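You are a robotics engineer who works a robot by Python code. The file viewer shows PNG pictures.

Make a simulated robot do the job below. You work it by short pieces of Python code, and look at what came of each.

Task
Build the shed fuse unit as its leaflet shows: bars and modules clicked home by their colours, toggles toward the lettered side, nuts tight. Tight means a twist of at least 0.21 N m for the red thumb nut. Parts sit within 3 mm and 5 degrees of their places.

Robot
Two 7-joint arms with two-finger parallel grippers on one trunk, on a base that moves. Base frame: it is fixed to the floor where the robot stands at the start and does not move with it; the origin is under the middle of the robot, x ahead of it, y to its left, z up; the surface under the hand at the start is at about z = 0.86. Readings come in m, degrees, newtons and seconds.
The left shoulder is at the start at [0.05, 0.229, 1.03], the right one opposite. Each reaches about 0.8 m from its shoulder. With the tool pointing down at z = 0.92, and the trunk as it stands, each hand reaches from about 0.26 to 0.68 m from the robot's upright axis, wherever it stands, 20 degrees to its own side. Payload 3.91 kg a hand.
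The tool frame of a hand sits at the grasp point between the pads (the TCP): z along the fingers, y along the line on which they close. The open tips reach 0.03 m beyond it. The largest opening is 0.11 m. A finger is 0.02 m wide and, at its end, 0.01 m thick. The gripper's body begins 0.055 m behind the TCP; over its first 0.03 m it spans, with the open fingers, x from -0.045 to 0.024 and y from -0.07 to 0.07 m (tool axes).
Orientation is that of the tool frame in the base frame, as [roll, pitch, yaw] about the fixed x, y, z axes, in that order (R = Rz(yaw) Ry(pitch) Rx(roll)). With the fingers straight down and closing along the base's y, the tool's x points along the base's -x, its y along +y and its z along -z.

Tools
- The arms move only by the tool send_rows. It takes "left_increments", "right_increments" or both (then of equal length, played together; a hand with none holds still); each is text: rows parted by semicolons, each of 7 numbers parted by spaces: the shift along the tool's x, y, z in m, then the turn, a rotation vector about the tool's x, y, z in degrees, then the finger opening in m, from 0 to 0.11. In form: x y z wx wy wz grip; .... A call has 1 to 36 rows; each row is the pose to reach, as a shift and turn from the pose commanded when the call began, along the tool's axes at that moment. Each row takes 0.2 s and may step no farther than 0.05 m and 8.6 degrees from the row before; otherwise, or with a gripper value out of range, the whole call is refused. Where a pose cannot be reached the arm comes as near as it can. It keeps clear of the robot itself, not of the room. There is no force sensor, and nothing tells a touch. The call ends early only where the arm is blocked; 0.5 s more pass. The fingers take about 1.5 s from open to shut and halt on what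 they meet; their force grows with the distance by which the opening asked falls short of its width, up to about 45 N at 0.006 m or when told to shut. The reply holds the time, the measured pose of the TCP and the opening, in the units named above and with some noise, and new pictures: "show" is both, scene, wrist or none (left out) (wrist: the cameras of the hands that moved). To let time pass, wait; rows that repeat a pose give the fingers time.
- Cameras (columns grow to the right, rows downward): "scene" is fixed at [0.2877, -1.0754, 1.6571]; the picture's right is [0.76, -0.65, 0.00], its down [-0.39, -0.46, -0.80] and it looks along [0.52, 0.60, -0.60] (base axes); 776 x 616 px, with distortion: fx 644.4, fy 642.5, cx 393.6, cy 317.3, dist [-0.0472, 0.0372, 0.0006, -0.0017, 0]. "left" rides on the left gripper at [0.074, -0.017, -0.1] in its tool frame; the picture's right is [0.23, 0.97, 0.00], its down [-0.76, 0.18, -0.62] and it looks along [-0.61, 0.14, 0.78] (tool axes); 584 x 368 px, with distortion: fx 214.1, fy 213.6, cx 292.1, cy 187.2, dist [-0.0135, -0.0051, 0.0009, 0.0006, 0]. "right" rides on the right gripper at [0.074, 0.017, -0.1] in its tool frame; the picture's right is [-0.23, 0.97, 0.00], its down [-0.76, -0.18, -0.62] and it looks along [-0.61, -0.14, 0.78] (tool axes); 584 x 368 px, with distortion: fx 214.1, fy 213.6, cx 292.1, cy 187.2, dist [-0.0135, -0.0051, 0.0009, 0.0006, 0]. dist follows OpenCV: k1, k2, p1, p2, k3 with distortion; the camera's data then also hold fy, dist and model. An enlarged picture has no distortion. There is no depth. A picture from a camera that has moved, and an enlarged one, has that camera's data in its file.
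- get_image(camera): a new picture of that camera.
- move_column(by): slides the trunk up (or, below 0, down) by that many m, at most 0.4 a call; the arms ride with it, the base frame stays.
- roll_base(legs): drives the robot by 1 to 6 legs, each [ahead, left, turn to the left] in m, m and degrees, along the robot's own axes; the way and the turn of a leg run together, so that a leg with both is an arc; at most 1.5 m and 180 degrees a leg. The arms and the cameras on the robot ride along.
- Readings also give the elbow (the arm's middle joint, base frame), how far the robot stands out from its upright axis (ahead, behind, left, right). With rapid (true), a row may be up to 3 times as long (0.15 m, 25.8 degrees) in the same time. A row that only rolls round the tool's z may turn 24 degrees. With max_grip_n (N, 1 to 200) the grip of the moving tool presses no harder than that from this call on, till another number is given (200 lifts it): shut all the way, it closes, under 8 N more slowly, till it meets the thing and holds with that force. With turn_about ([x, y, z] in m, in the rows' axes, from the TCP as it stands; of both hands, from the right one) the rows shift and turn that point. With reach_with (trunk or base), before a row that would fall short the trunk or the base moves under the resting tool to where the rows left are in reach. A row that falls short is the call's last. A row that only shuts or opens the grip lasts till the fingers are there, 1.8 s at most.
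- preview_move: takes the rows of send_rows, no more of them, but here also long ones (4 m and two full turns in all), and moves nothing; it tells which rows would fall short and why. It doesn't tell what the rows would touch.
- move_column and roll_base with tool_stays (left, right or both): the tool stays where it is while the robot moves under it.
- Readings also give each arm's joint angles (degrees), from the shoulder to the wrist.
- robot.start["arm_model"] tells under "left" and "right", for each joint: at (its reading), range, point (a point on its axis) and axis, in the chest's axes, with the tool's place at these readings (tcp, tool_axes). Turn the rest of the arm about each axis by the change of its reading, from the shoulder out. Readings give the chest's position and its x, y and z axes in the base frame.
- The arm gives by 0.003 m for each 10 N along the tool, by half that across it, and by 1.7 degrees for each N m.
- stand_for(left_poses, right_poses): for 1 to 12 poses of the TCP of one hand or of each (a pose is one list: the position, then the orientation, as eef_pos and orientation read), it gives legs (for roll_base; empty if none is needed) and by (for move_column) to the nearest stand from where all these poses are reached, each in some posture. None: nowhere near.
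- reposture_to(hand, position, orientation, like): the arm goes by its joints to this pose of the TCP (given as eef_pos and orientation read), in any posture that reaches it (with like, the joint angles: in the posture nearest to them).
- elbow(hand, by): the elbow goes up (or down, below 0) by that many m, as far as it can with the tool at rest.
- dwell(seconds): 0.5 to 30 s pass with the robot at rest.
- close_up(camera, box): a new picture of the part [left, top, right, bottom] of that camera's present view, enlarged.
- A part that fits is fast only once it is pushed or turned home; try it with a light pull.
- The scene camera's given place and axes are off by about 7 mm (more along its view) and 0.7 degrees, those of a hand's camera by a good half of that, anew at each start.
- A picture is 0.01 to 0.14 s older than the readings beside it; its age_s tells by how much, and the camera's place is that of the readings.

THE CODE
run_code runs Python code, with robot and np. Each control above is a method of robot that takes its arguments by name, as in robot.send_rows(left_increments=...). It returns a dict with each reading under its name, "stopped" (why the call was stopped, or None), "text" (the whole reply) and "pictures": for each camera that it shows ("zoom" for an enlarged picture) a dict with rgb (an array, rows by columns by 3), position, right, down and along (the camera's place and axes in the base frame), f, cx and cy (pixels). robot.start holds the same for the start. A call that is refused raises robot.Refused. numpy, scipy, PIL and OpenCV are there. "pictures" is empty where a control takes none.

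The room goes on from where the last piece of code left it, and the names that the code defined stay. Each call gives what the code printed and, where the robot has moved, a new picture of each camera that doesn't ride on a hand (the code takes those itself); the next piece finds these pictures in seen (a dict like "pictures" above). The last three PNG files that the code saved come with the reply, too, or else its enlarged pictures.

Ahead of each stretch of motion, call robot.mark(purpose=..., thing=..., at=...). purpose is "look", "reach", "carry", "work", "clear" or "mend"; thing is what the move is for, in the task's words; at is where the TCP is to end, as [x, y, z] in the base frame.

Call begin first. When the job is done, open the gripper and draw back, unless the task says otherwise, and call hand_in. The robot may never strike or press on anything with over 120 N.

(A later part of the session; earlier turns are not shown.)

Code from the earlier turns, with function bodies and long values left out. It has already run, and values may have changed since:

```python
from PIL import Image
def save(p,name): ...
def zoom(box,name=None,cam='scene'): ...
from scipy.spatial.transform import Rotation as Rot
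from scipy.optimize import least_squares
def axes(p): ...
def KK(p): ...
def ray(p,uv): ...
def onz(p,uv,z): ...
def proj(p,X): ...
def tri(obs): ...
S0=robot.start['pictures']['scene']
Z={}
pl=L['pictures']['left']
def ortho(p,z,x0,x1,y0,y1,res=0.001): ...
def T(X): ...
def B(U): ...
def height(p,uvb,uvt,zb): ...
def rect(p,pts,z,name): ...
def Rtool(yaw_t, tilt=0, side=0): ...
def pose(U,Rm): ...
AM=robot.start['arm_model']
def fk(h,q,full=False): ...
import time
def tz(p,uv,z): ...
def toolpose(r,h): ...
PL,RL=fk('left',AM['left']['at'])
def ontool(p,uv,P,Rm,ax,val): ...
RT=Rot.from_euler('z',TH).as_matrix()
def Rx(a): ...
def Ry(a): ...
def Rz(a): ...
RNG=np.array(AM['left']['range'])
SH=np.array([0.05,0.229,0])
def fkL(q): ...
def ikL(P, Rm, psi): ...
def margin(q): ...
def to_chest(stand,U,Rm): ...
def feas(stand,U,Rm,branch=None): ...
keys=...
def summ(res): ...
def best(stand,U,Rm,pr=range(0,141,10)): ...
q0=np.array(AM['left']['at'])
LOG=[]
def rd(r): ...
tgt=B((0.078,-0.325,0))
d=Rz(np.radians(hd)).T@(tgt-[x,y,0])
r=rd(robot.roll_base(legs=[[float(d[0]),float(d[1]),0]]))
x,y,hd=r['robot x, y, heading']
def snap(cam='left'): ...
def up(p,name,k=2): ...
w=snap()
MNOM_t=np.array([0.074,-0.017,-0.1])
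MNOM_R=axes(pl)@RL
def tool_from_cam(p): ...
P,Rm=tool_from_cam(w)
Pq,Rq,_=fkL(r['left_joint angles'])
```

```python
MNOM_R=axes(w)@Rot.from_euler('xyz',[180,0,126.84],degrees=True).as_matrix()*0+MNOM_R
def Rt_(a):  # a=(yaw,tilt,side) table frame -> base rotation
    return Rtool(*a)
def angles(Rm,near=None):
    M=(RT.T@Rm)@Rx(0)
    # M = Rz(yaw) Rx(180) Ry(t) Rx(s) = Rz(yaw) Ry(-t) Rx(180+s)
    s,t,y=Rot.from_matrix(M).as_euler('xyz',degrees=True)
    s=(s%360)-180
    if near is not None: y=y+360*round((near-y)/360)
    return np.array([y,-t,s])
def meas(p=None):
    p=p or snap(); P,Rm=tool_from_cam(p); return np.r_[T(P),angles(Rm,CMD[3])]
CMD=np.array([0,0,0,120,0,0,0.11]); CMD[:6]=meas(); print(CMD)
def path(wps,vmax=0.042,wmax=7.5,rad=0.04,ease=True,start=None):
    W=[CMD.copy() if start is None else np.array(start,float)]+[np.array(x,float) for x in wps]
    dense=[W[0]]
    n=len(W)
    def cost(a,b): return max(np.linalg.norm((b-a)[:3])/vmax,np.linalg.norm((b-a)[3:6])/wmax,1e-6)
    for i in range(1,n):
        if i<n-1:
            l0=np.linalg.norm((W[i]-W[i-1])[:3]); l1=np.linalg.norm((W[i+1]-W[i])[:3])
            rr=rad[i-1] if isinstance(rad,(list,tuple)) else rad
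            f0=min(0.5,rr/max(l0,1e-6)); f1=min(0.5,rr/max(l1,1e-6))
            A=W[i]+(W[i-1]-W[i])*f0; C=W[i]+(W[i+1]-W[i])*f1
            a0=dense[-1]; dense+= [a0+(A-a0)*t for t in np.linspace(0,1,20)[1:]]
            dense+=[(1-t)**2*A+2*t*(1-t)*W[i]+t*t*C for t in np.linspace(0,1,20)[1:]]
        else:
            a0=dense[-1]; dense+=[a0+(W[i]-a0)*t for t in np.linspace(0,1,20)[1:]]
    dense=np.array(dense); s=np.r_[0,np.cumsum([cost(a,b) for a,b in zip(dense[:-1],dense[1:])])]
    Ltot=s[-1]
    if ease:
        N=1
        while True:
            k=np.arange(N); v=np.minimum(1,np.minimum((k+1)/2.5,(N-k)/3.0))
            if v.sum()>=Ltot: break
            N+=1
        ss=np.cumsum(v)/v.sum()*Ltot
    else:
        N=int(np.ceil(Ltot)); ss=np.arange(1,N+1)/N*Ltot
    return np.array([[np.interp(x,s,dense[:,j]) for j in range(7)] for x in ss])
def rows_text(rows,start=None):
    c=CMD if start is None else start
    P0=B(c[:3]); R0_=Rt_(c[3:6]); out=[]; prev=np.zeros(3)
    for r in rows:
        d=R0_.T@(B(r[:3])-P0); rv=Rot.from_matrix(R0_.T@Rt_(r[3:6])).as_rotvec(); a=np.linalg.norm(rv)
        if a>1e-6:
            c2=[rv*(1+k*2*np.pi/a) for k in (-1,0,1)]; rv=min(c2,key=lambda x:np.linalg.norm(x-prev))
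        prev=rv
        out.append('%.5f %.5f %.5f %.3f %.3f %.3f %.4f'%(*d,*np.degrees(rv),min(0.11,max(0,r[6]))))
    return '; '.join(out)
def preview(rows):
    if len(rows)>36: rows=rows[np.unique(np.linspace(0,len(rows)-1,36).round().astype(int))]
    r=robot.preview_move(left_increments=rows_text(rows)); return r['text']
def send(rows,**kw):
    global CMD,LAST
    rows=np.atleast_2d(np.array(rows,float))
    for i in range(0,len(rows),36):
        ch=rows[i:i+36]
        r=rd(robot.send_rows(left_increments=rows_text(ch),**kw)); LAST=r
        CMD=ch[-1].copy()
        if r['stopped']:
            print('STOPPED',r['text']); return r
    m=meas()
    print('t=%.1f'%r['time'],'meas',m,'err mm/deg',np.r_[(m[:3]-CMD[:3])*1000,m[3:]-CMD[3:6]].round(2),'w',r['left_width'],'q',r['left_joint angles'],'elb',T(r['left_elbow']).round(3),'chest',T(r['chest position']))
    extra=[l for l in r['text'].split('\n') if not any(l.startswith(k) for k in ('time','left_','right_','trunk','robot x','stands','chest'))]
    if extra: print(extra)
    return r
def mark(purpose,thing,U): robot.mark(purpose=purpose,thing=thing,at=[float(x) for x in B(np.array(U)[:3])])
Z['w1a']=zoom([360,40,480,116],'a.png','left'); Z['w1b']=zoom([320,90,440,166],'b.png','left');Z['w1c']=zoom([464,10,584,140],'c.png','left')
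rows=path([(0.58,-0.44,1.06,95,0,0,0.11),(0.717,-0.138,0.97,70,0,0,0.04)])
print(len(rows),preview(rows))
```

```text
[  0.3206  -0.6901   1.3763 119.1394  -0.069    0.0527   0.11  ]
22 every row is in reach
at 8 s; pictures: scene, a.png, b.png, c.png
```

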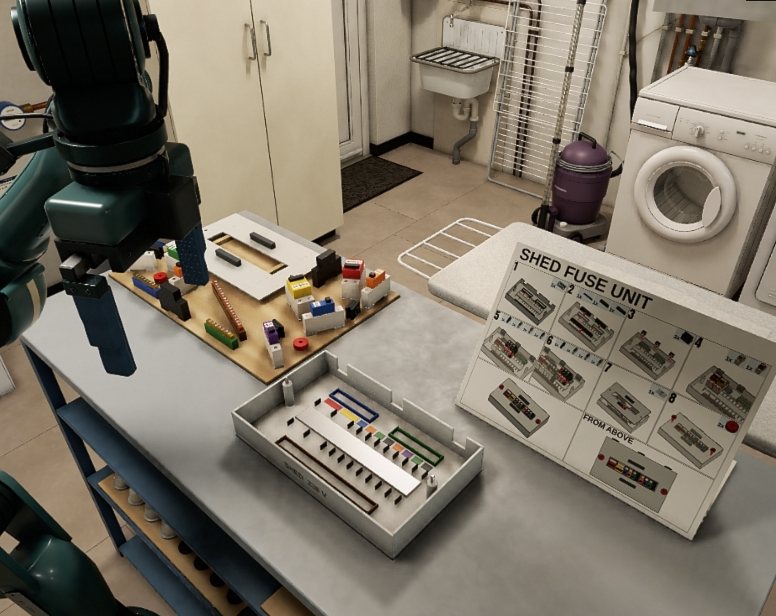

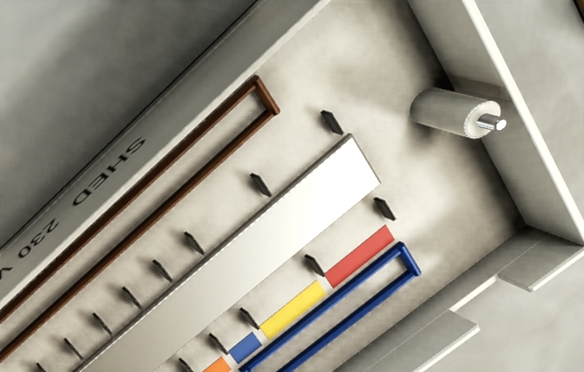

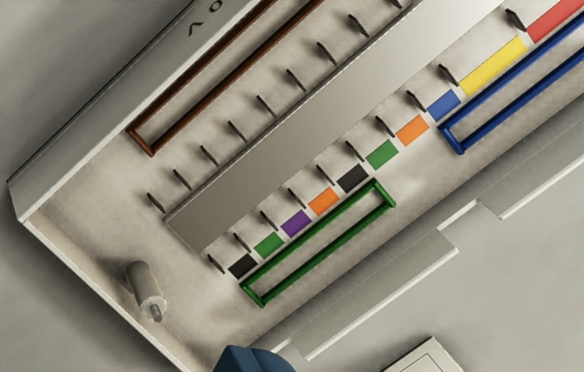

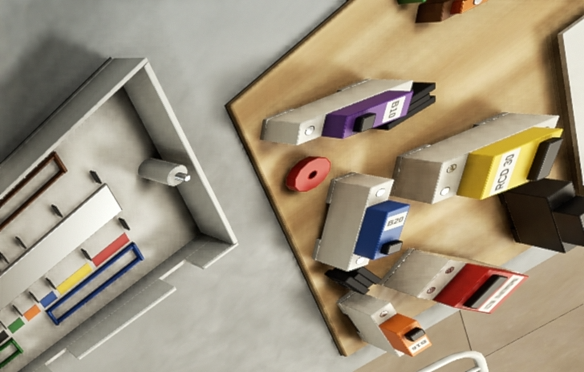

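```python
r=send(path([(0.61,-0.47,1.04,90,0,0,0.11)]))
w=snap(); Z['w2']=w; up(w,'a.png')
Z['w2a']=zoom([200,40,400,166],'b.png','left'); Z['w2b']=zoom([210,120,390,235],'c.png','left')
```

```text
t=11.5 meas [ 0.6082 -0.4685  1.0393 90.0435  0.191  -0.0034] err mm/deg [-1.81  1.48 -0.75  0.04  0.19 -0.  ] w 0.11 q [109.1, 79.8, -109.2, 109.8, 93.0, -88.7, 0.4] elb [ 0.593 -0.168  1.237] chest [ 0.0689 -0.3221  1.2198]
["left joints allow a turn about the tool's z of: [170.0, -170.0]"]
at 11 s; pictures: scene, a.png, b.png, c.png
```

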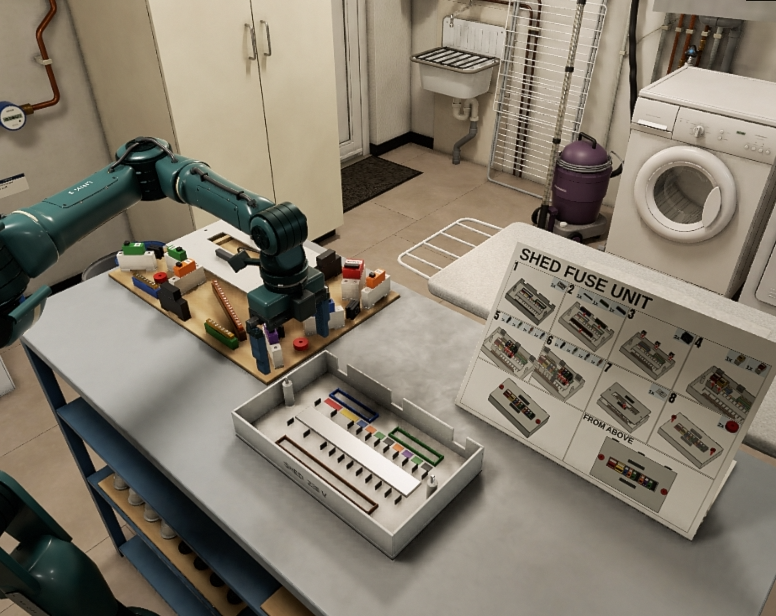

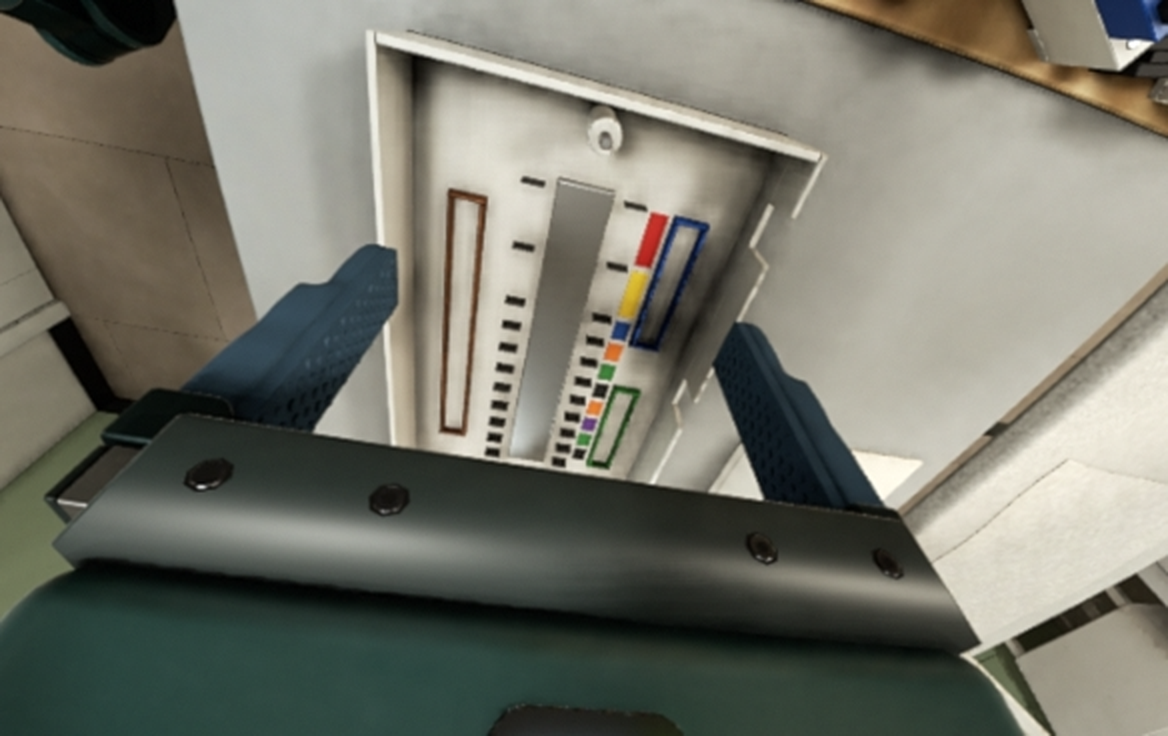

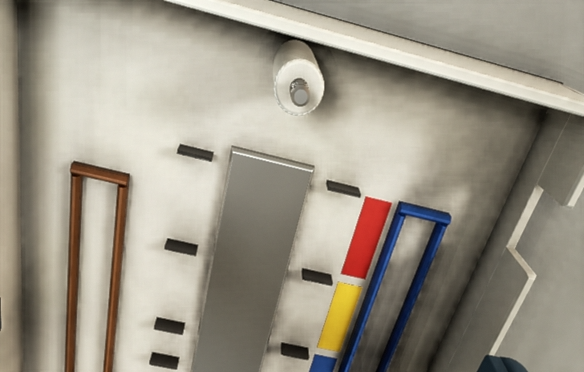

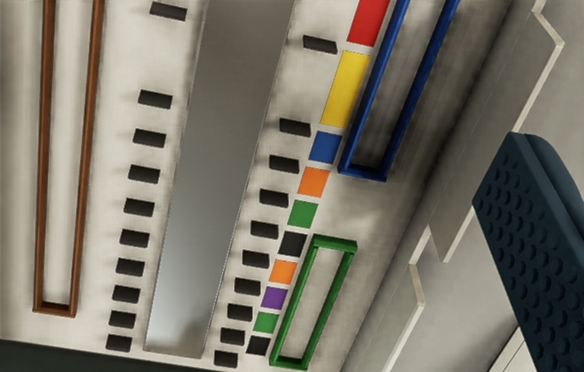

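```python
Z['w2c']=zoom([255,45,365,115],'a.png','left'); Z['w2d']=zoom([265,130,365,193],None,'left'); Z['w2e']=zoom([225,172,325,235],None,'left')
Z['w2f']=zoom([150,110,250,173],'b.png','left'); Z['w2g']=zoom([320,145,420,208],'c.png','left')
Z['w2h']=zoom([170,5,290,81],None,'left'); Z['w2i']=zoom([330,50,450,126],None,'left')
Z['s2']=zoom([230,290,350,385],None)
def sheet(ps,name,cols=2):
    ims=[p['rgb'] if isinstance(p,dict) else np.array(p) for p in ps]; h=max(i.shape[0] for i in ims); w_=max(i.shape[1] for i in ims)
    out=np.zeros((h*((len(ims)+cols-1)//cols),w_*cols,3),np.uint8)
    for k,i in enumerate(ims): out[(k//cols)*h:(k//cols)*h+i.shape[0],(k%cols)*w_:(k%cols)*w_+i.shape[1]]=i
    Image.fromarray(out).save(name)
```

```text
at 11 s; pictures: a.png, b.png, c.png
```

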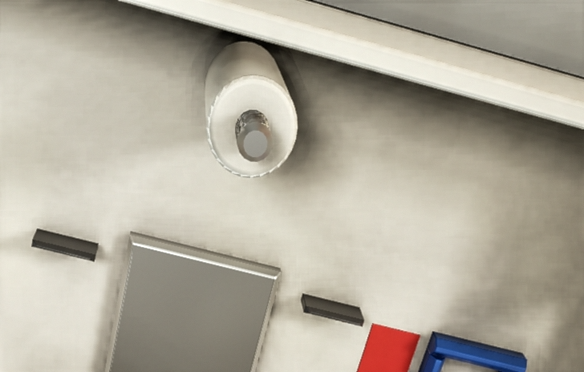

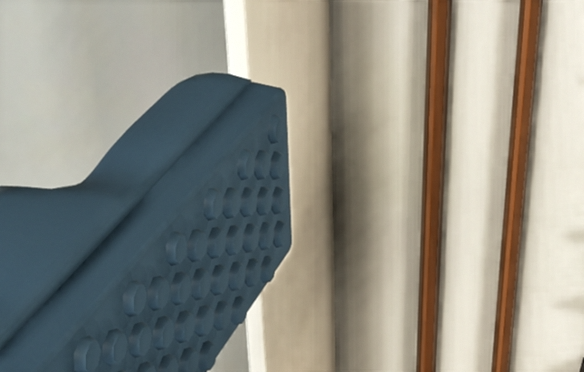

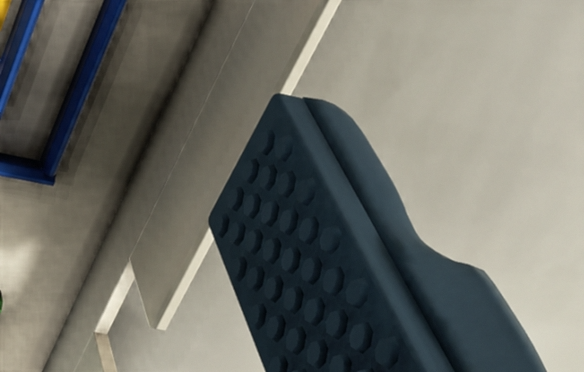

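```python
save(Z['w2h'],'a.png'); save(Z['w2i'],'b.png'); save(Z['s2'],'c.png')
```

```text
at 11 s; pictures: a.png, b.png, c.png
```

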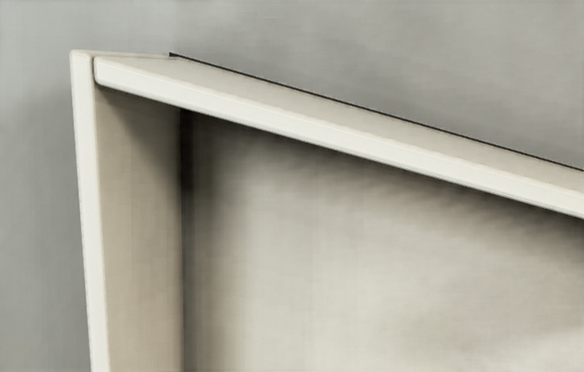

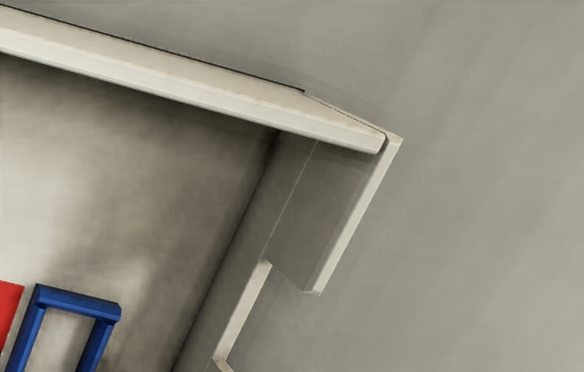

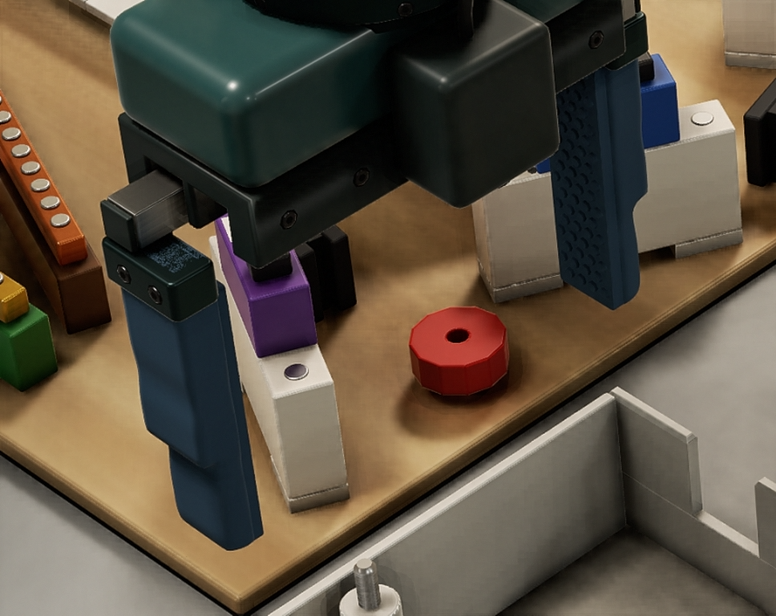

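```python
def camof(p): return 'scene' if abs(p['position'][2]-1.6571)<2e-4 and abs(p['position'][1]+1.0754)<2e-4 else 'left'
CAL=np.zeros(12)  # scene dt,dr (base); left dt,dr (tool)
def fix(p,cal=None):
    """picture with corrected pose, in the TABLE frame"""
    cal=CAL if cal is None else cal
    q={k:p[k] for k in p if k in('rgb','f','fy','cx','cy','dist')}
    A=axes(p); o=np.array(p['position'],float)
    if camof(p)=='scene':
        o=o+cal[0:3]; A=A@Rot.from_rotvec(cal[3:6]).as_matrix().T
    else:
        P,Rm=tool_from_cam(p); o=o+Rm@cal[6:9]; A=A@Rot.from_rotvec(Rm@cal[9:12]).as_matrix().T
    A=A@RT; q['position']=T(o); q['right'],q['down'],q['along']=A; return q
def toolT(p):
    P,Rm=tool_from_cam(p); return T(P),RT.T@Rm
OBS={'studL':[('b1',(341,177)),('w2c',(255,143)),('w1a',(501,125))],
'studR':[('c3',(582,484)),('w1b',(157,317))],
'nl':[('b1',(36,369)),('w2h',(70,54)),('w1c',(147,59))],
'fl':[('b1',(557,26)),('w2i',(403,140)),('w1c',(237,245))],
'nr':[('b3',(402,473)),('w1b',(18,221))],
'nut2':[('tm',(661,429)),('w1c',(312,175))],
'pus':[('tm',(512,462)),('w1c',(310,131))],
'bls':[('tr',(201,466)),('w1c',(381,193))],
'ys1':[('tr',(158,375)),('w1c',(452,168))],'ys2':[('tr',(215,358)),('w1c',(445,192))],
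'rs1':[('tr',(438,254)),('w1c',(450,270))],'rs2':[('tr',(496,257)),('w1c',(432,290))],
'o2s':[('tr',(567,308)),('w1c',(382,313))],
'nut1':[('tl',(356,328)),('L1',(411,158))],'cc':[('cv',(429,480)),('L1',(133,214))],'ch1':[('cv',(198,180)),('L1',(468,308))],
'o1s':[('tl',(446,350)),('L1',(319,166))],'bb1':[('tl',(207,320)),('L1',(448,130))],'bb7':[('tl',(313,381)),('L1',(369,128))],
'red_nl':[('c1',(462,142)),('w2c',(372,323.5)),('w1a',(385,224))],'red_fl':[('c1',(505,111)),('w2c',(419.5,335)),('w1a',(394,239))],
'blk_fr':[('c3',(586,410)),('w2b',(264,355)),('w1b',(257,264))],
'gr_fl':[('c3',(118,96)),('w2b',(318.5,203)),('w1b',(398,153))],
}
OBS['blk_fr'][2]=('w1b',(237.5,279.5))
# tool landmarks: (pic, uv, sx, sy, width, hand pic)
TOBS=[('w2f',(287,88),1,-1,.11,'w2'),('w2f',(292,247),-1,-1,.11,'w2'),('w2g',(277,92),1,1,.11,'w2'),('w2g',(207,221),-1,1,.11,'w2'),
 ('g2',(337,555),1,1,.11,'w1'),('g2',(440,568),-1,1,.11,'w1'),('s2',(561,279),1,1,.11,'w2'),('s2',(612,309),-1,1,.11,'w2'),('g1',(493,519),-1,-1,.11,'w1'),('s2',(264,537),-1,-1,.11,'w2')]
def bundle(verbose=True):
    global CAL,LM,FP
    names=list(OBS); X0=np.array([tri([(fix(Z[k]),uv) for k,uv in OBS[n]])[0] for n in names])
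    def res(x,rep=False):
        cal=x[:12]; fp=x[12:15]; X=x[15:].reshape(-1,3); F={}; out=[]
        def g(k):
            if k not in F: F[k]=fix(Z[k],cal)
            return F[k]
        for n,Xi in zip(names,X):
            for k,uv in OBS[n]:
                e=proj(g(k),Xi)[0]-uv; out+=list(e)
                if rep and np.abs(e).max()>1.5: print(n,k,e.round(1))
        for k,uv,sx,sy,wd,hp in TOBS:
            P,Rm=toolT(Z[hp]); e=proj(g(k),P+Rm@[sx*fp[0],sy*(wd/2+fp[1]),fp[2]])[0]-uv; out+=list(e/2)
            if rep: print('tool',k,e.round(1))
        out+=list(cal[0:3]/0.01)+list(cal[3:6]/0.015)+list(cal[6:9]/0.005)+list(cal[9:12]/0.01)+[(fp[0]-.0095)/.001,fp[1]/.001,(fp[2]-.0297)/.0003]
        return np.array(out)
    s=least_squares(res,np.r_[CAL,.0095,0,.03,X0.ravel()],loss='soft_l1',x_scale=0.001)
    CAL=s.x[:12]; FP=s.x[12:15]; LM=dict(zip(names,s.x[15:].reshape(-1,3)))
    if verbose:
        res(s.x,True); sd=np.sqrt(np.diag(np.linalg.inv(s.jac.T@s.jac)))[:15]
        print('CAL',CAL*1000,'FP',FP*1000,'\nsd',sd*1000,'rms',np.sqrt(np.mean(s.fun**2)))
bundle()
for n in LM: print(n,LM[n])
```

```text
gr_fl w1b [ 0.7 -1.5]
tool w2f [-0.2 -0. ]
tool w2f [ 0.5 -1.3]
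tool w2g [-1.4  1.6]
tool w2g [ 1.1 -0. ]
tool g2 [-3.  -0.1]
tool g2 [2.1 0.5]
tool s2 [-0.6 -0.8]
tool s2 [1.1 1.2]
tool g1 [ 0.1 -0.3]
tool s2 [-0.3 -0.5]
CAL [ 1.2164  0.2861  2.7997  6.3141  7.6406  7.1715 -1.8052  5.064   3.6914  2.4832  1.9875 -3.4305] FP [ 9.6651  0.8286 29.6917] 
sd [0.4866 2.0851 1.1677 0.9009 0.8544 0.914  0.3568 0.2003 0.5934 0.6853 0.8735 0.9705 0.1379 0.2295 0.2998] rms 0.42724210464634144
studL [ 0.6136 -0.4286  0.9292]
studR [ 0.615  -0.7444  0.9283]
nl [ 0.5091 -0.4129  0.9159]
fl [ 0.7185 -0.4114  0.9134]
nr [ 0.5108 -0.7618  0.9164]
nut2 [ 0.7272 -0.33    0.8827]
pus [ 0.6649 -0.3363  0.9114]
bls [ 0.7685 -0.3056  0.9099]
ys1 [ 0.7933 -0.2568  0.9089]
ys2 [ 0.8099 -0.2666  0.9115]
rs1 [ 0.9048 -0.2742  0.9079]
rs2 [ 0.9167 -0.2903  0.9077]
o2s [ 0.9093 -0.331   0.9088]
nut1 [0.6753 0.0793 0.8836]
cc [ 0.7641 -0.1578  0.8811]
ch1 [0.8622 0.1739 0.8833]
o1s [0.6683 0.0021 0.9118]
bb1 [0.6341 0.0988 0.8988]
bb7 [0.6374 0.0377 0.8994]
red_nl [ 0.6555 -0.4684  0.867 ]
red_fl [ 0.6675 -0.4684  0.8669]
blk_fr [ 0.6684 -0.7039  0.8665]
gr_fl [ 0.6681 -0.5882  0.8667]
at 11 s; pictures: none, as the robot has not moved
```

```python
SAMEZ=[['studL','studR'],['nl','fl','nr'],['nut1','nut2'],['pus','bls','ys1','ys2','rs1','rs2','o2s','o1s'],['cc','ch1'],['bb1','bb7'],['red_nl','red_fl','blk_fr','gr_fl']]
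def bundle(verbose=True):
    global CAL,LM,FP
    names=[n for n in OBS if len(OBS[n])>1]; X0=np.array([tri([(fix(Z[k]),uv) for k,uv in OBS[n]])[0] for n in names])
    def res(x,rep=False):
        cal=x[:12]; fp=x[12:15]; X=x[15:].reshape(-1,3); F={}; out=[]
        def g(k):
            if k not in F: F[k]=fix(Z[k],cal)
            return F[k]
        for n,Xi in zip(names,X):
            for k,uv in OBS[n]:
                e=proj(g(k),Xi)[0]-uv; out+=list(e)
                if rep and np.abs(e).max()>1.8: print(n,k,e.round(1))
        for k,uv,sx,sy,wd,hp in TOBS:
            P,Rm=toolT(Z[hp]); e=proj(g(k),P+Rm@[sx*fp[0],sy*(wd/2+fp[1]),fp[2]])[0]-uv; out+=list(e/2)
            if rep and np.abs(e).max()>2.5: print('tool',k,e.round(1))
        for gp in SAMEZ:
            z=np.array([X[names.index(n),2] for n in gp if n in names]); out+=list((z-z.mean())/0.0002)
        out+=list(cal[0:3]/0.01)+list(cal[3:6]/0.015)+list(cal[6:9]/0.005)+list(cal[9:12]/0.01)+[(fp[0]-.0095)/.001,fp[1]/.001,(fp[2]-.0297)/.0003]
        return np.array(out)
    s=least_squares(res,np.r_[CAL,.0095,0,.03,X0.ravel()],loss='soft_l1',x_scale=0.001)
    CAL=s.x[:12]; FP=s.x[12:15]; LM=dict(zip(names,s.x[15:].reshape(-1,3)))
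    if verbose:
        res(s.x,True); sd=np.sqrt(np.diag(np.linalg.inv(s.jac.T@s.jac)))[:15]
        print('CAL',CAL*1000,'FP',FP*1000,'\nsd',sd*1000,'rms',np.sqrt(np.mean(s.fun**2)))
bundle()
for n in LM: print(n,LM[n])
def at(k,uv,z): return onz(fix(Z[k] if isinstance(k,str) else k),uv,z)
zs=LM['bb1'][2]
a=at('tm',(151,69),zs); b=at('tm',(295,323),zs); print('brown screws',a,b,(a+b)/2,np.degrees(np.arctan2(*(a-b)[1::-1])))
print('brown ends',at('tm',(146,59),zs-0.001),at('tm',(305,341),zs-0.001))
rows=path([(0.70,-0.14,0.96,70,0,0,0.04)])
print(len(rows),preview(rows))
```

```text
studR w1b [0.5 2.1]
fl b1 [-1.4 -1.9]
fl w1c [ 2.1 -0.5]
tool g2 [-2.5 -0.3]
CAL [ 1.2599  0.1908  2.7438  6.0975  6.8072  8.0618 -1.9587  5.1564  3.8217  2.2074  2.4387 -2.7429] FP [ 9.6545  0.7517 29.691 ] 
sd [0.4829 1.4926 0.9439 0.7363 0.8189 0.803  0.347  0.2095 0.5792 0.7433 0.9006 0.9881 0.1321 0.2139 0.2998] rms 0.5715518463252551
studL [ 0.6137 -0.4286  0.9293]
studR [ 0.6147 -0.7447  0.9293]
nl [ 0.5092 -0.4129  0.9155]
fl [ 0.7177 -0.4116  0.9152]
nr [ 0.5116 -0.7614  0.9154]
nut2 [ 0.7266 -0.3308  0.8837]
pus [ 0.6649 -0.3361  0.9114]
bls [ 0.7674 -0.3067  0.9114]
ys1 [ 0.7913 -0.259   0.9114]
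ys2 [ 0.81   -0.2663  0.9114]
rs1 [ 0.9015 -0.2772  0.9114]
rs2 [ 0.9132 -0.2934  0.9114]
o2s [ 0.9069 -0.333   0.9114]
nut1 [0.6748 0.0791 0.8837]
cc [ 0.7634 -0.1582  0.882 ]
ch1 [0.8628 0.1757 0.8821]
o1s [0.6682 0.0025 0.9115]
bb1 [0.6334 0.0984 0.8992]
bb7 [0.6371 0.0379 0.8992]
red_nl [ 0.6556 -0.4684  0.8672]
red_fl [ 0.6675 -0.4684  0.8671]
blk_fr [ 0.6685 -0.704   0.8671]
gr_fl [ 0.6682 -0.5882  0.8671]
brown screws [ 0.7299 -0.0551  0.8992] [ 0.6723 -0.2149  0.8992] [ 0.7011 -0.135   0.8992] 70.18914711374937
brown ends [ 0.7333 -0.047   0.8982] [ 0.6693 -0.224   0.8982]
11 every row is in reach
at 11 s; pictures: scene
```

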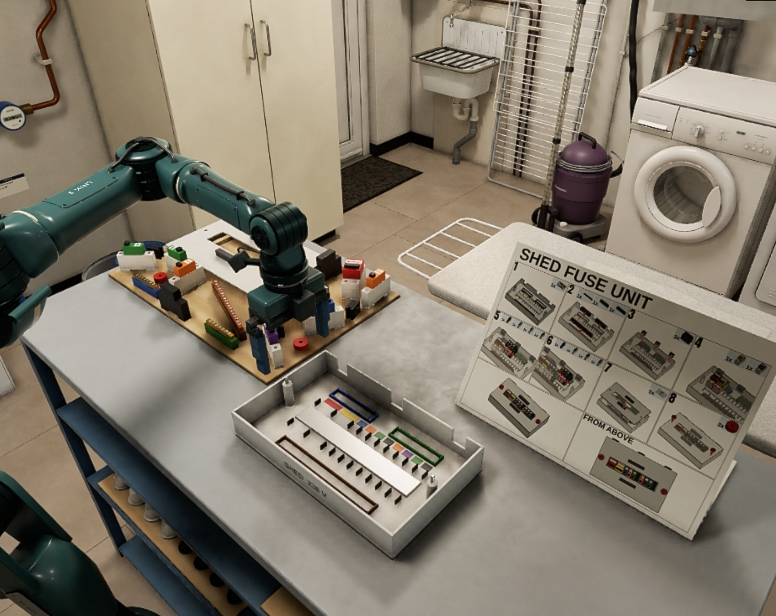

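```python
r=send(path([(0.701,-0.135,1.01,70.2,0,0,0.045),(0.701,-0.135,0.95,70.2,0,0,0.034)],rad=0.06))
w=snap(); Z['w3']=w; up(w,'a.png')
Z['w3a']=zoom([200,10,400,136],'b.png','left'); Z['w3b']=zoom([190,110,390,236],'c.png','left')
```

```text
t=14.4 meas [ 0.7002 -0.1348  0.95   70.2566 -0.0288  0.0853] err mm/deg [-0.81  0.23  0.01  0.06 -0.03  0.09] w 0.0335 q [108.6, 127.4, -109.3, 97.4, 78.4, -87.2, -76.6] elb [0.44  0.013 1.156] chest [ 0.0688 -0.3222  1.2201]
["left joints allow a turn about the tool's z of: [90.0, -260.0]"]
at 14 s; pictures: scene, a.png, b.png, c.png
```

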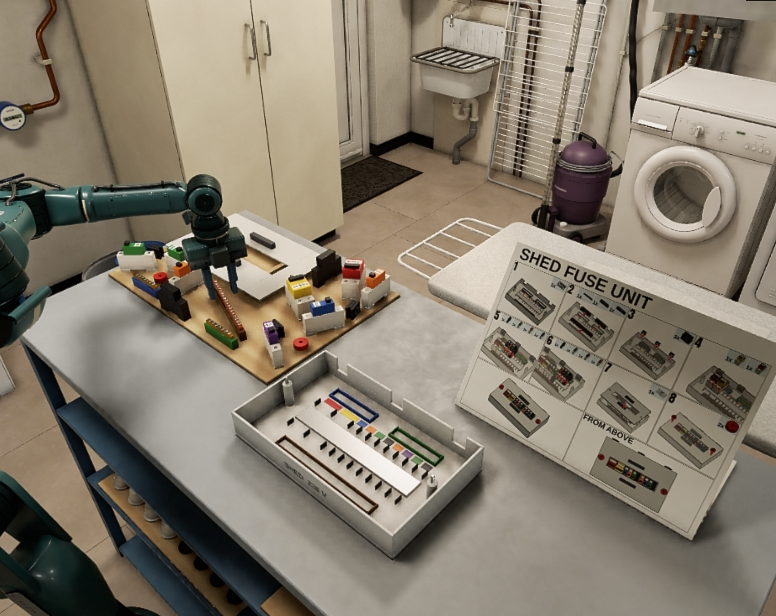

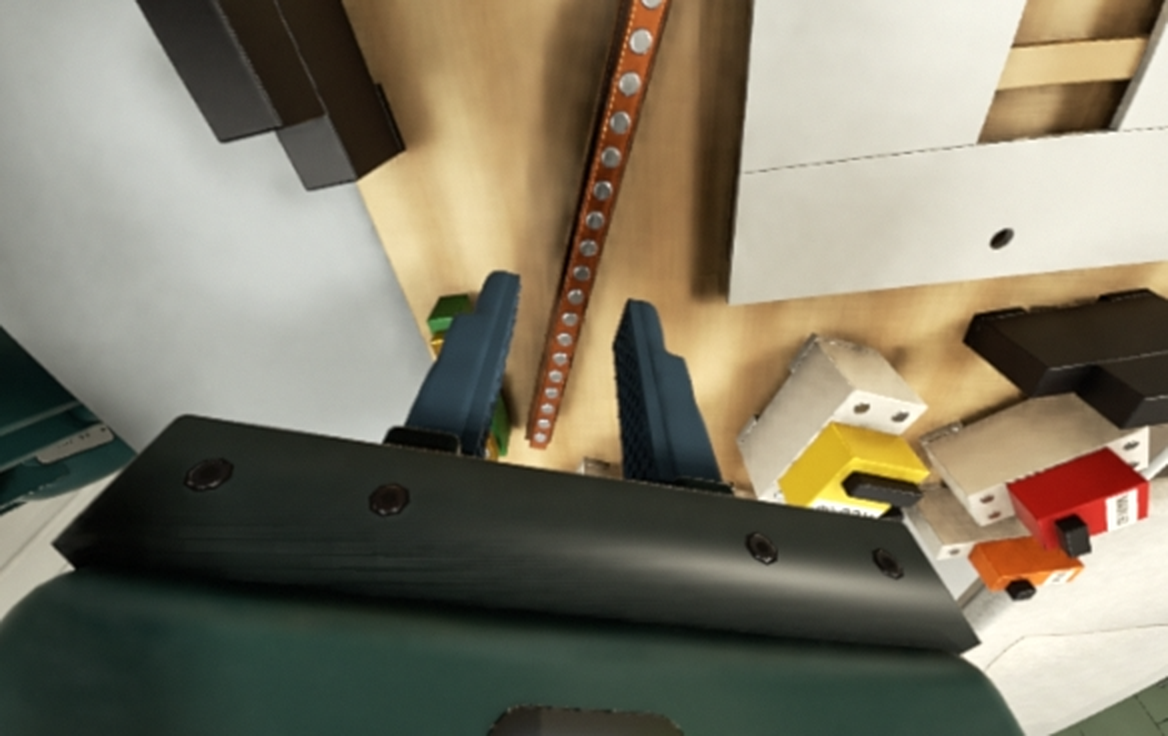

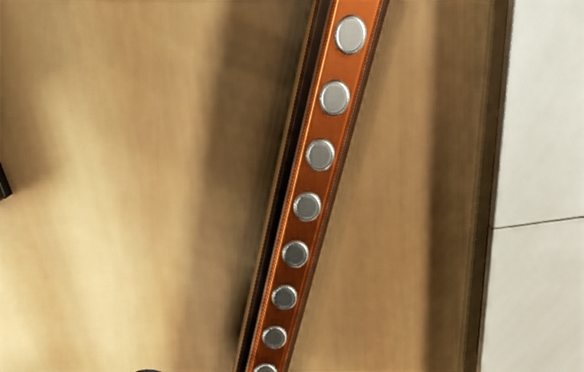

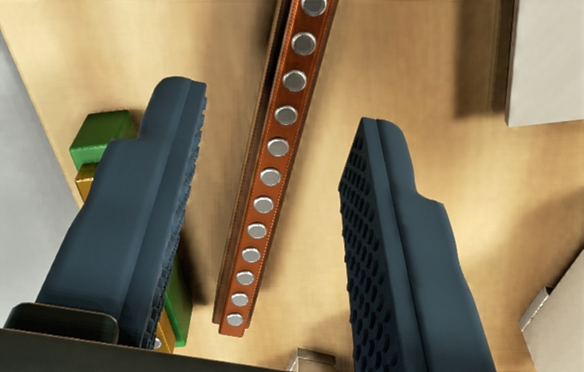

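```python
Z['w3c']=zoom([440,100,584,191],'a.png','left'); Z['w3d']=zoom([420,190,584,305],'b.png','left'); Z['s3']=zoom([175,255,285,342],'c.png')
```

```text
at 14 s; pictures: a.png, b.png, c.png
```

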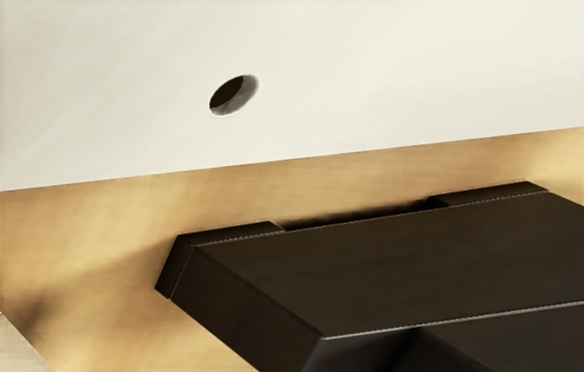

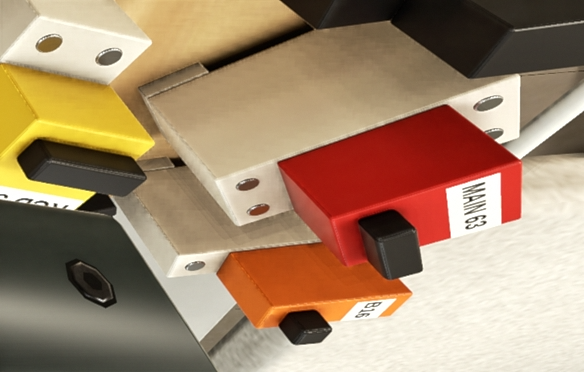

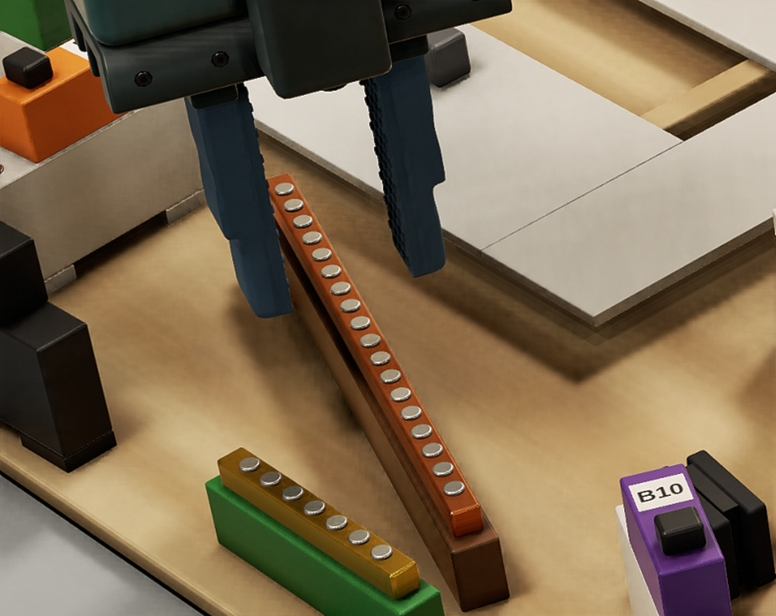

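```python
OBS['br2']=[('s3',(293.5,204.5)),('w3a',(350,35))]
OBS['br18']=[('s3',(454,487.5)),('w3b',(235,319.5))]
OBS['br7']=[('s3',(341,288)),('w3a',(284,297)),('w3b',(313,4.5))][:2]
OBS['br12']=[('s3',(390,375.5)),('w3b',(270,177))]
OBS['cc']=[('s3',(594,317)),('L1',(133,214)),('w3b',(508,127))]
OBS['ch2']=[('cv',(568,377)),('w3c',(234,95))]
OBS['rs1'].append(('w3d',(247,184))); OBS['rs2'].append(('w3d',(258,210))); OBS['o2s'].append(('w3d',(196,266)))
SAMEZ[4]=['cc','ch1','ch2']; SAMEZ[5]=['bb1','bb7','br2','br7','br12','br18']
TOBS+=[('w3b',(207,83),1,-1,.034,'w3'),('w3b',(362,117),1,1,.034,'w3'),('w3b',(339,188),-1,1,.034,'w3'),('s3',(413,277),-1,1,.034,'w3'),('s3',(294,313),-1,-1,.034,'w3')]
bundle()
for n in LM: print(n,LM[n])
```

```text
fl b1 [-3.4 -0.6]
rs1 tr [ 0.1 -2.1]
o2s tr [ 0.2 -2.2]
nut1 L1 [-0.1  2.2]
cc L1 [-3.7  1.6]
bb1 L1 [-1.1  2.5]
bb7 L1 [-0.4  2. ]
blk_fr w2b [0.5 2.7]
gr_fl w2b [0.3 2.2]
gr_fl w1b [ 0.7 -1.9]
tool w2g [ 2.7 -1.1]
tool s2 [-2.8  1.9]
tool s2 [-1.3  3.7]
tool g1 [ 2.2 -3. ]
tool w3b [ 0.1 -3.1]
tool s3 [ 0.6 -3.8]
CAL [ 0.1801  1.5414  1.3518  6.8298  6.1646  5.6423 -2.5327  4.9081  4.6807  0.4545  2.645  -2.3598] FP [ 9.5907  0.4757 29.6882] 
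sd [0.5804 0.927  0.8612 0.6061 0.8348 0.6778 0.2984 0.1912 0.4917 0.6225 1.0983 1.0063 0.127  0.1634 0.3   ] rms 0.8497880871814535
studL [ 0.6137 -0.429   0.93  ]
studR [ 0.6143 -0.7446  0.93  ]
nl [ 0.51   -0.4133  0.9162]
fl [ 0.7172 -0.4122  0.9159]
nr [ 0.5113 -0.7611  0.9161]
nut2 [ 0.7278 -0.3306  0.8836]
pus [ 0.6661 -0.3359  0.9112]
bls [ 0.7688 -0.3065  0.9112]
ys1 [ 0.7929 -0.2588  0.9112]
ys2 [ 0.8115 -0.2661  0.9112]
rs1 [ 0.9038 -0.2766  0.9112]
rs2 [ 0.9151 -0.2932  0.9112]
o2s [ 0.9095 -0.332   0.9111]
nut1 [0.6771 0.0795 0.8836]
cc [ 0.7641 -0.16    0.8833]
ch1 [0.8642 0.1742 0.8833]
o1s [0.6702 0.0029 0.9112]
bb1 [0.6355 0.0982 0.8996]
bb7 [0.639  0.0377 0.8996]
red_nl [ 0.6558 -0.4687  0.8678]
red_fl [ 0.6677 -0.4687  0.8678]
blk_fr [ 0.6682 -0.704   0.8677]
gr_fl [ 0.6682 -0.5884  0.8677]
br2 [ 0.728  -0.0654  0.8997]
br18 [ 0.6739 -0.215   0.8996]
br7 [ 0.7111 -0.1122  0.8996]
br12 [ 0.6941 -0.1589  0.8997]
ch2 [ 0.8689 -0.1416  0.8833]
at 14 s; pictures: none, as the robot has not moved
```

```python
VIEW={}
def vkey(p): return tuple(np.round(p['position'],4))
def fix(p,cal=None,view=None):
    cal=CAL if cal is None else cal; view=VIEW if view is None else view
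    q={k:p[k] for k in p if k in('rgb','f','fy','cx','cy','dist')}
    A=axes(p); o=np.array(p['position'],float)
    if camof(p)=='scene':
        o=o+cal[0:3]; A=A@Rot.from_rotvec(cal[3:6]).as_matrix().T
        o=T(o); A=A@RT
    else:
        P,Rm=toolT(p,view); o=P+Rm@(MNOM_t+cal[6:9]); A=MNOM_R@Rot.from_rotvec(cal[9:12]).as_matrix().T@Rm.T
    q['position']=o; q['right'],q['down'],q['along']=A; return q
def toolT(p,view=None):
    view=VIEW if view is None else view
    P,Rm=tool_from_cam(p); P=T(P); Rm=RT.T@Rm
    d=view.get(vkey(p))
    if d is not None: P=P+d[:3]; Rm=Rot.from_rotvec(d[3:]).as_matrix()@Rm
    return P,Rm
def bundle(verbose=True,sp=0.0005,sr=0.1):
    global CAL,LM,FP,VIEW
    names=[n for n in OBS if len(OBS[n])>1]; X0=np.array([tri([(fix(Z[k]),uv) for k,uv in OBS[n]])[0] for n in names])
    vs=list(dict.fromkeys(vkey(Z[k]) for n in names for k,uv in OBS[n] if camof(Z[k])=='left')); nv=6*len(vs)
    def res(x,rep=False):
        cal=x[:12]; fp=x[12:15]; V=x[15:15+nv].reshape(-1,6); view=dict(zip(vs,V)); X=x[15+nv:].reshape(-1,3); F={}; out=[]
        def g(k):
            if k not in F:
                q=fix(Z[k],cal,view); F[k]=(q['position'],np.array([q['right'],q['down'],q['along']]),q)
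            return F[k]
        def pj(k,Xi):
            o,A,q=g(k)
            if 'dist' in q: return proj(q,Xi)[0]
            c=A@(Xi-o); return np.array([q['f']*c[0]/c[2]+q['cx'],q['f']*c[1]/c[2]+q['cy']])
        for n,Xi in zip(names,X):
            for k,uv in OBS[n]:
                e=pj(k,Xi)-uv; out+=list(e)
                if rep and np.abs(e).max()>1.5: print(n,k,e.round(1))
        for k,uv,sx,sy,wd,hp in TOBS:
            P,Rm=toolT(Z[hp],view); e=pj(k,P+Rm@[sx*fp[0],sy*(wd/2+fp[1]),fp[2]])-uv; out+=list(e/2)
            if rep and np.abs(e).max()>2.5: print('tool',k,e.round(1))
        for gp in SAMEZ:
            z=np.array([X[names.index(n),2] for n in gp if n in names]); out+=list((z-z.mean())/0.0002)
        out+=list(cal[0:3]/0.01)+list(cal[3:6]/0.015)+list(cal[6:9]/0.005)+list(cal[9:12]/0.01)+[(fp[0]-.0095)/.001,fp[1]/.001,(fp[2]-.0297)/.0003]
        out+=list((V/np.r_[[sp]*3,[np.radians(sr)]*3]).ravel())
        return np.array(out)
    s=least_squares(res,np.r_[CAL,.0095,0,.03,np.zeros(nv),X0.ravel()],loss='soft_l1',x_scale=0.001)
    CAL=s.x[:12]; FP=s.x[12:15]; VIEW=dict(zip(vs,s.x[15:15+nv].reshape(-1,6))); LM=dict(zip(names,s.x[15+nv:].reshape(-1,3)))
    if verbose:
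        res(s.x,True); sd=np.sqrt(np.diag(np.linalg.inv(s.jac.T@s.jac)))[:15]
        print('CAL',CAL*1000,'FP',FP*1000,'\nsd',sd*1000,'rms',np.sqrt(np.mean(s.fun**2)))
        for v in VIEW: print(np.array(v),(VIEW[v][:3]*1000).round(2),np.degrees(VIEW[v][3:]).round(3))
bundle()
for n in LM: print(n,LM[n])
for lg,k in [(LOG[2],'w1'),(LOG[3],'w2'),(LOG[4],'w3')]:
    P,Rm=tool_from_cam(Z[k]); print((np.array(lg['left_eef_pos'])-P)*1000, lg['left_orientation'],Rot.from_matrix(Rm).as_euler('xyz',degrees=True))
```

```text
studR w1b [0.4 1.8]
fl w1c [ 1.6 -0.4]
cc L1 [-2.2  0.1]
tool g2 [-3.5 -0.1]
tool w3b [ 0.5 -2.7]
CAL [-0.1021  0.0962  2.2748  6.0532  3.6034  7.7524 -1.4398  4.9279  3.9765  0.5162 -0.8946 -1.9093] FP [ 9.7084  0.797  29.6911] 
sd [1.0869 1.7393 1.6156 0.8971 1.3959 1.2321 0.3804 0.3152 0.5291 1.5788 1.7758 1.5854 0.1237 0.184  0.2998] rms 0.5072991001746459
[ 0.6387 -0.3121  1.1395] [ 0.93 -0.08  0.58] [-0.045 -0.075 -0.019]
[ 0.3522 -0.5917  1.4762] [-0.22  0.08 -0.21] [ 0.054 -0.023  0.053]
[0.7109 0.0362 1.05  ] [-0.31  0.12 -0.3 ] [ 0.02   0.003 -0.056]
[0.3711 0.0243 1.2863] [ 0.03 -0.12  0.06] [-0.041 -0.008 -0.012]
studL [ 0.6148 -0.429   0.93  ]
studR [ 0.616 -0.745  0.93 ]
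nl [ 0.5105 -0.4132  0.9159]
fl [ 0.7191 -0.4121  0.9157]
nr [ 0.5128 -0.7617  0.9159]
nut2 [ 0.7282 -0.3308  0.8843]
pus [ 0.6663 -0.3363  0.912 ]
bls [ 0.7691 -0.3066  0.912 ]
ys1 [ 0.7931 -0.2588  0.912 ]
ys2 [ 0.8118 -0.266   0.912 ]
rs1 [ 0.9039 -0.2766  0.9119]
rs2 [ 0.9151 -0.2932  0.912 ]
o2s [ 0.9097 -0.3321  0.9119]
nut1 [0.6763 0.0789 0.8843]
cc [ 0.7642 -0.1597  0.8838]
ch1 [0.8639 0.1746 0.8838]
o1s [0.6696 0.0023 0.912 ]
bb1 [0.6348 0.0979 0.8998]
bb7 [0.6385 0.0375 0.8998]
red_nl [ 0.6568 -0.469   0.8683]
red_fl [ 0.6687 -0.469   0.8683]
blk_fr [ 0.6697 -0.7045  0.8683]
gr_fl [ 0.6693 -0.5888  0.8683]
br2 [ 0.728  -0.0648  0.8999]
br18 [ 0.6739 -0.2151  0.8998]
br7 [ 0.7111 -0.1117  0.8998]
br12 [ 0.694  -0.1587  0.8999]
ch2 [ 0.8687 -0.1412  0.8838]
[ 0.2276 -0.9176 -0.8735] [179.9, -0.1, 126.9] [-179.9473    0.069   126.8394]
[2.5234 0.6032 0.6451] [179.9, -0.3, 97.7] [179.9966  -0.191   97.7435]
[ 0.1706  0.4364 -0.812 ] [-180.0, 0.0, 77.9] [-179.9147    0.0288   77.9566]
at 14 s; pictures: none, as the robot has not moved
```

```python
for i in range(4):
    g=robot.get_image(camera='left'); p=g['pictures']['left']; print(g['taken'],p['position'],p['along'],p['age_s']); time.sleep(0.4)
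print(Z['w3']['position'],Z['w3d']['position'],Z['w2']['position'],Z['w2i']['position'])
for lg in LOG[2:]:
    Pq,Rq,_=fkL(lg['left_joint angles']); print(np.array(lg['chest position'])+np.array(lg['chest axes']).T@Pq, lg['left_eef_pos'])
print(repr(p['position']), LAST['left_eef_pos'], LAST['left_joint angles'])
```

```text
[0.7109 0.0362 1.05  ] [ 0.0122 -0.6232 -0.782 ] 0.028
 [0.7109 0.0362 1.05  ] [ 0.0122 -0.6232 -0.782 ] 0.028
 [0.7109 0.0362 1.05  ] [ 0.0122 -0.6232 -0.782 ] 0.028
 [0.7109 0.0362 1.05  ] [ 0.0122 -0.6232 -0.782 ] 0.028
[0.7109 0.0362 1.05  ] [0.7109 0.0362 1.05  ] [ 0.6387 -0.3121  1.1395] [ 0.6387 -0.3121  1.1395]
[ 0.4106 -0.6416  1.376 ] [0.4104, -0.6418, 1.3754]
[ 0.6676 -0.3836  1.041 ] [0.668, -0.3822, 1.0399]
[ 0.7129 -0.0395  0.95  ] [0.7121, -0.0393, 0.9492]
array([0.7109, 0.0362, 1.05  ]) [0.7121, -0.0393, 0.9492] [108.6, 127.4, -109.3, 97.4, 78.4, -87.2, -76.6]
at 14 s; pictures: none, as the robot has not moved
```

```python
PRI={}  # view key -> commanded pose
def setpri(p,c): PRI[vkey(p)]=np.array(c[:6],float)
setpri(Z['w1'],[0.3206,-0.6901,1.3763,119.1394,-0.069,0.0527]); setpri(Z['w2'],[0.61,-0.47,1.04,90,0,0]); setpri(Z['w3'],CMD)
def toolT(p,view=None):
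    view=VIEW if view is None else view; k=vkey(p)
    if k in PRI: P=PRI[k][:3]; Rm=RT.T@Rt_(PRI[k][3:6])
    else:
        P,Rm=tool_from_cam(p); P=T(P); Rm=RT.T@Rm
    d=view.get(k)
    if d is not None: P=P+d[:3]; Rm=Rot.from_rotvec(d[3:]).as_matrix()@Rm
    return P,Rm
def snap(cam='left'):
    p=robot.get_image(camera=cam)['pictures'][cam]
    if cam=='left': setpri(p,CMD)
    return p
VIEW={}
bundle(sp=0.0004,sr=0.07)
for n in LM: print(n,LM[n])
```

```text
studR w1b [0.2 1.9]
cc L1 [-1.9  0.2]
tool g2 [-4.2  0.1]
tool w3b [ 0.7 -2.6]
CAL [-0.5191 -1.036   3.5441  5.4636  2.9065  7.3472 -1.1826  4.9784  3.8078  0.8813 -1.8122 -1.4487] FP [ 9.7396  0.8916 29.6924] 
sd [0.8567 1.3761 1.2739 0.79   1.1194 0.9964 0.3302 0.2834 0.4974 1.4054 1.4333 1.39   0.1242 0.171  0.2998] rms 0.5051947857129798
[ 0.6387 -0.3121  1.1395] [0.01 0.61 0.11] [ 0.02  -0.023  0.001]
[ 0.3522 -0.5917  1.4762] [-0.04 -0.12  0.06] [ 0.029 -0.06   0.033]
[0.7109 0.0362 1.05  ] [-0.11 -0.02 -0.38] [ 0.015  0.01  -0.03 ]
[0.3711 0.0243 1.2863] [ 0.14 -0.23  0.11] [-0.044 -0.033 -0.024]
studL [ 0.6156 -0.43    0.9302]
studR [ 0.6167 -0.7462  0.9302]
nl [ 0.5112 -0.4141  0.9161]
fl [ 0.7199 -0.4132  0.9159]
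nr [ 0.5133 -0.7629  0.916 ]
nut2 [ 0.7294 -0.3315  0.8842]
pus [ 0.6671 -0.3372  0.9122]
bls [ 0.7701 -0.3075  0.9122]
ys1 [ 0.7941 -0.2597  0.9122]
ys2 [ 0.8128 -0.2669  0.9122]
rs1 [ 0.9051 -0.2774  0.9121]
rs2 [ 0.9164 -0.294   0.9122]
o2s [ 0.9109 -0.333   0.9121]
nut1 [0.6774 0.0786 0.8841]
cc [ 0.7654 -0.1602  0.8837]
ch1 [0.8652 0.1743 0.8838]
o1s [0.6704 0.0016 0.9122]
bb1 [0.6358 0.0976 0.8997]
bb7 [0.6395 0.0371 0.8997]
red_nl [ 0.6575 -0.4702  0.8687]
red_fl [ 0.6694 -0.4702  0.8687]
blk_fr [ 0.6703 -0.7059  0.8688]
gr_fl [ 0.67   -0.5901  0.8688]
br2 [ 0.7292 -0.0651  0.8997]
br18 [ 0.6749 -0.2156  0.8997]
br7 [ 0.7122 -0.1121  0.8997]
br12 [ 0.6951 -0.1591  0.8997]
ch2 [ 0.8701 -0.1418  0.8838]
at 14 s; pictures: none, as the robot has not moved
```

```python
def tr2(*obs):
    X,e=tri([(fix(Z[k] if isinstance(k,str) else k),uv) for k,uv in obs]); return X.round(4),(e*1000).round(2)
print(tr2(('s3',(116,445)),('w3',(202,74.5))), tr2(('tr',(235,281)),('w3c',(178,234))))
print('board corner top',tr2(('b1',(235,212)),('w1c',(227,105))))
def vert(k,uvb,uvt,zb):
    p=fix(Z[k] if isinstance(k,str) else k); return onz(p,uvb,zb).round(4),round(height(p,uvb,uvt,zb),4)
for zb_ in (0.868,0.872):
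    print(zb_,'bar',vert('s3',(466,612),(452,551),zb_),at('s3',(509,598),zb_))
    print('module',vert('tr',(196,595),(185,486),zb_),at('tr',(433,540),zb_))
print('green bar', tr2(('s3',(205,484)),('w3b',(69,149))), tr2(('s3',(218,459)),('w3b',(75,178))))
```

```text
(array([ 0.6436, -0.0878,  0.8684]), array([0.35, 0.35])) (array([ 0.8893, -0.187 ,  0.8682]), array([0.13, 0.13]))
board corner top (array([ 0.6215, -0.3588,  0.8669]), array([0.9, 0.9]))
0.868 bar (array([ 0.6643, -0.2272,  0.868 ]), np.float64(0.0218)) [ 0.6761 -0.2312  0.868 ]
module (array([ 0.7596, -0.3111,  0.868 ]), np.float64(0.0439)) [ 0.8304 -0.3476  0.868 ]
0.872 bar (array([ 0.6617, -0.2316,  0.872 ]), np.float64(0.0217)) [ 0.6734 -0.2356  0.872 ]
module (array([ 0.7564, -0.3151,  0.872 ]), np.float64(0.0437)) [ 0.8269 -0.3514  0.872 ]
green bar (array([ 0.6366, -0.1495,  0.8894]), array([0.04, 0.04])) (array([ 0.6397, -0.1539,  0.8986]), array([0.09, 0.09]))
at 14 s; pictures: none, as the robot has not moved
```

```python
def with_grip(rows,g):
    last=rows[-1].copy(); last[6]=g; return np.vstack([rows,last])
def wz(X,half=50,name=None,p=None,aspect=368/584):
    """wrist zoom centred on table point X"""
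    uv=proj(fix(p or snap()),X)[0]; hw=max(half,49); hh=hw*aspect
    u=min(max(uv[0],hw),584-hw); v=min(max(uv[1],hh),368-hh)
    return zoom([u-hw,v-hh,u+hw,v+hh],name,'left')
def sz(X,half=65,name=None):
    uv=proj(fix(S0),X)[0]; hh=half*616/776
    u=min(max(uv[0],half),776-half); v=min(max(uv[1],hh),616-hh)
    return zoom([u-half,v-hh,u+half,v+hh],name)
g=(0.7037,-0.1356,0.908,70.2,0,0,0.030)
mark('reach','brown bar',g)
r=send(with_grip(path([(0.7037,-0.1356,0.935,70.2,0,0,0.032),g],rad=0.01,vmax=0.025),0.0))
w=snap(); Z['w4']=w; Z['w4a']=zoom([190,70,390,196],'a.png','left'); Z['s4']=sz((0.70,-0.14,0.89),65,'b.png')
```

```text
t=16.3 meas [ 0.7045 -0.1354  0.9088 70.2776  0.0123  0.2298] err mm/deg [0.83 0.17 0.82 0.08 0.01 0.23] w 0.0129 q [111.4, 126.4, -117.8, 94.0, 76.6, -81.0, -77.1] elb [0.446 0.007 1.149] chest [ 0.0703 -0.3221  1.2207]
["left joints allow a turn about the tool's z of: [90.0, -270.0]"]
at 16 s; pictures: scene, a.png, b.png
```

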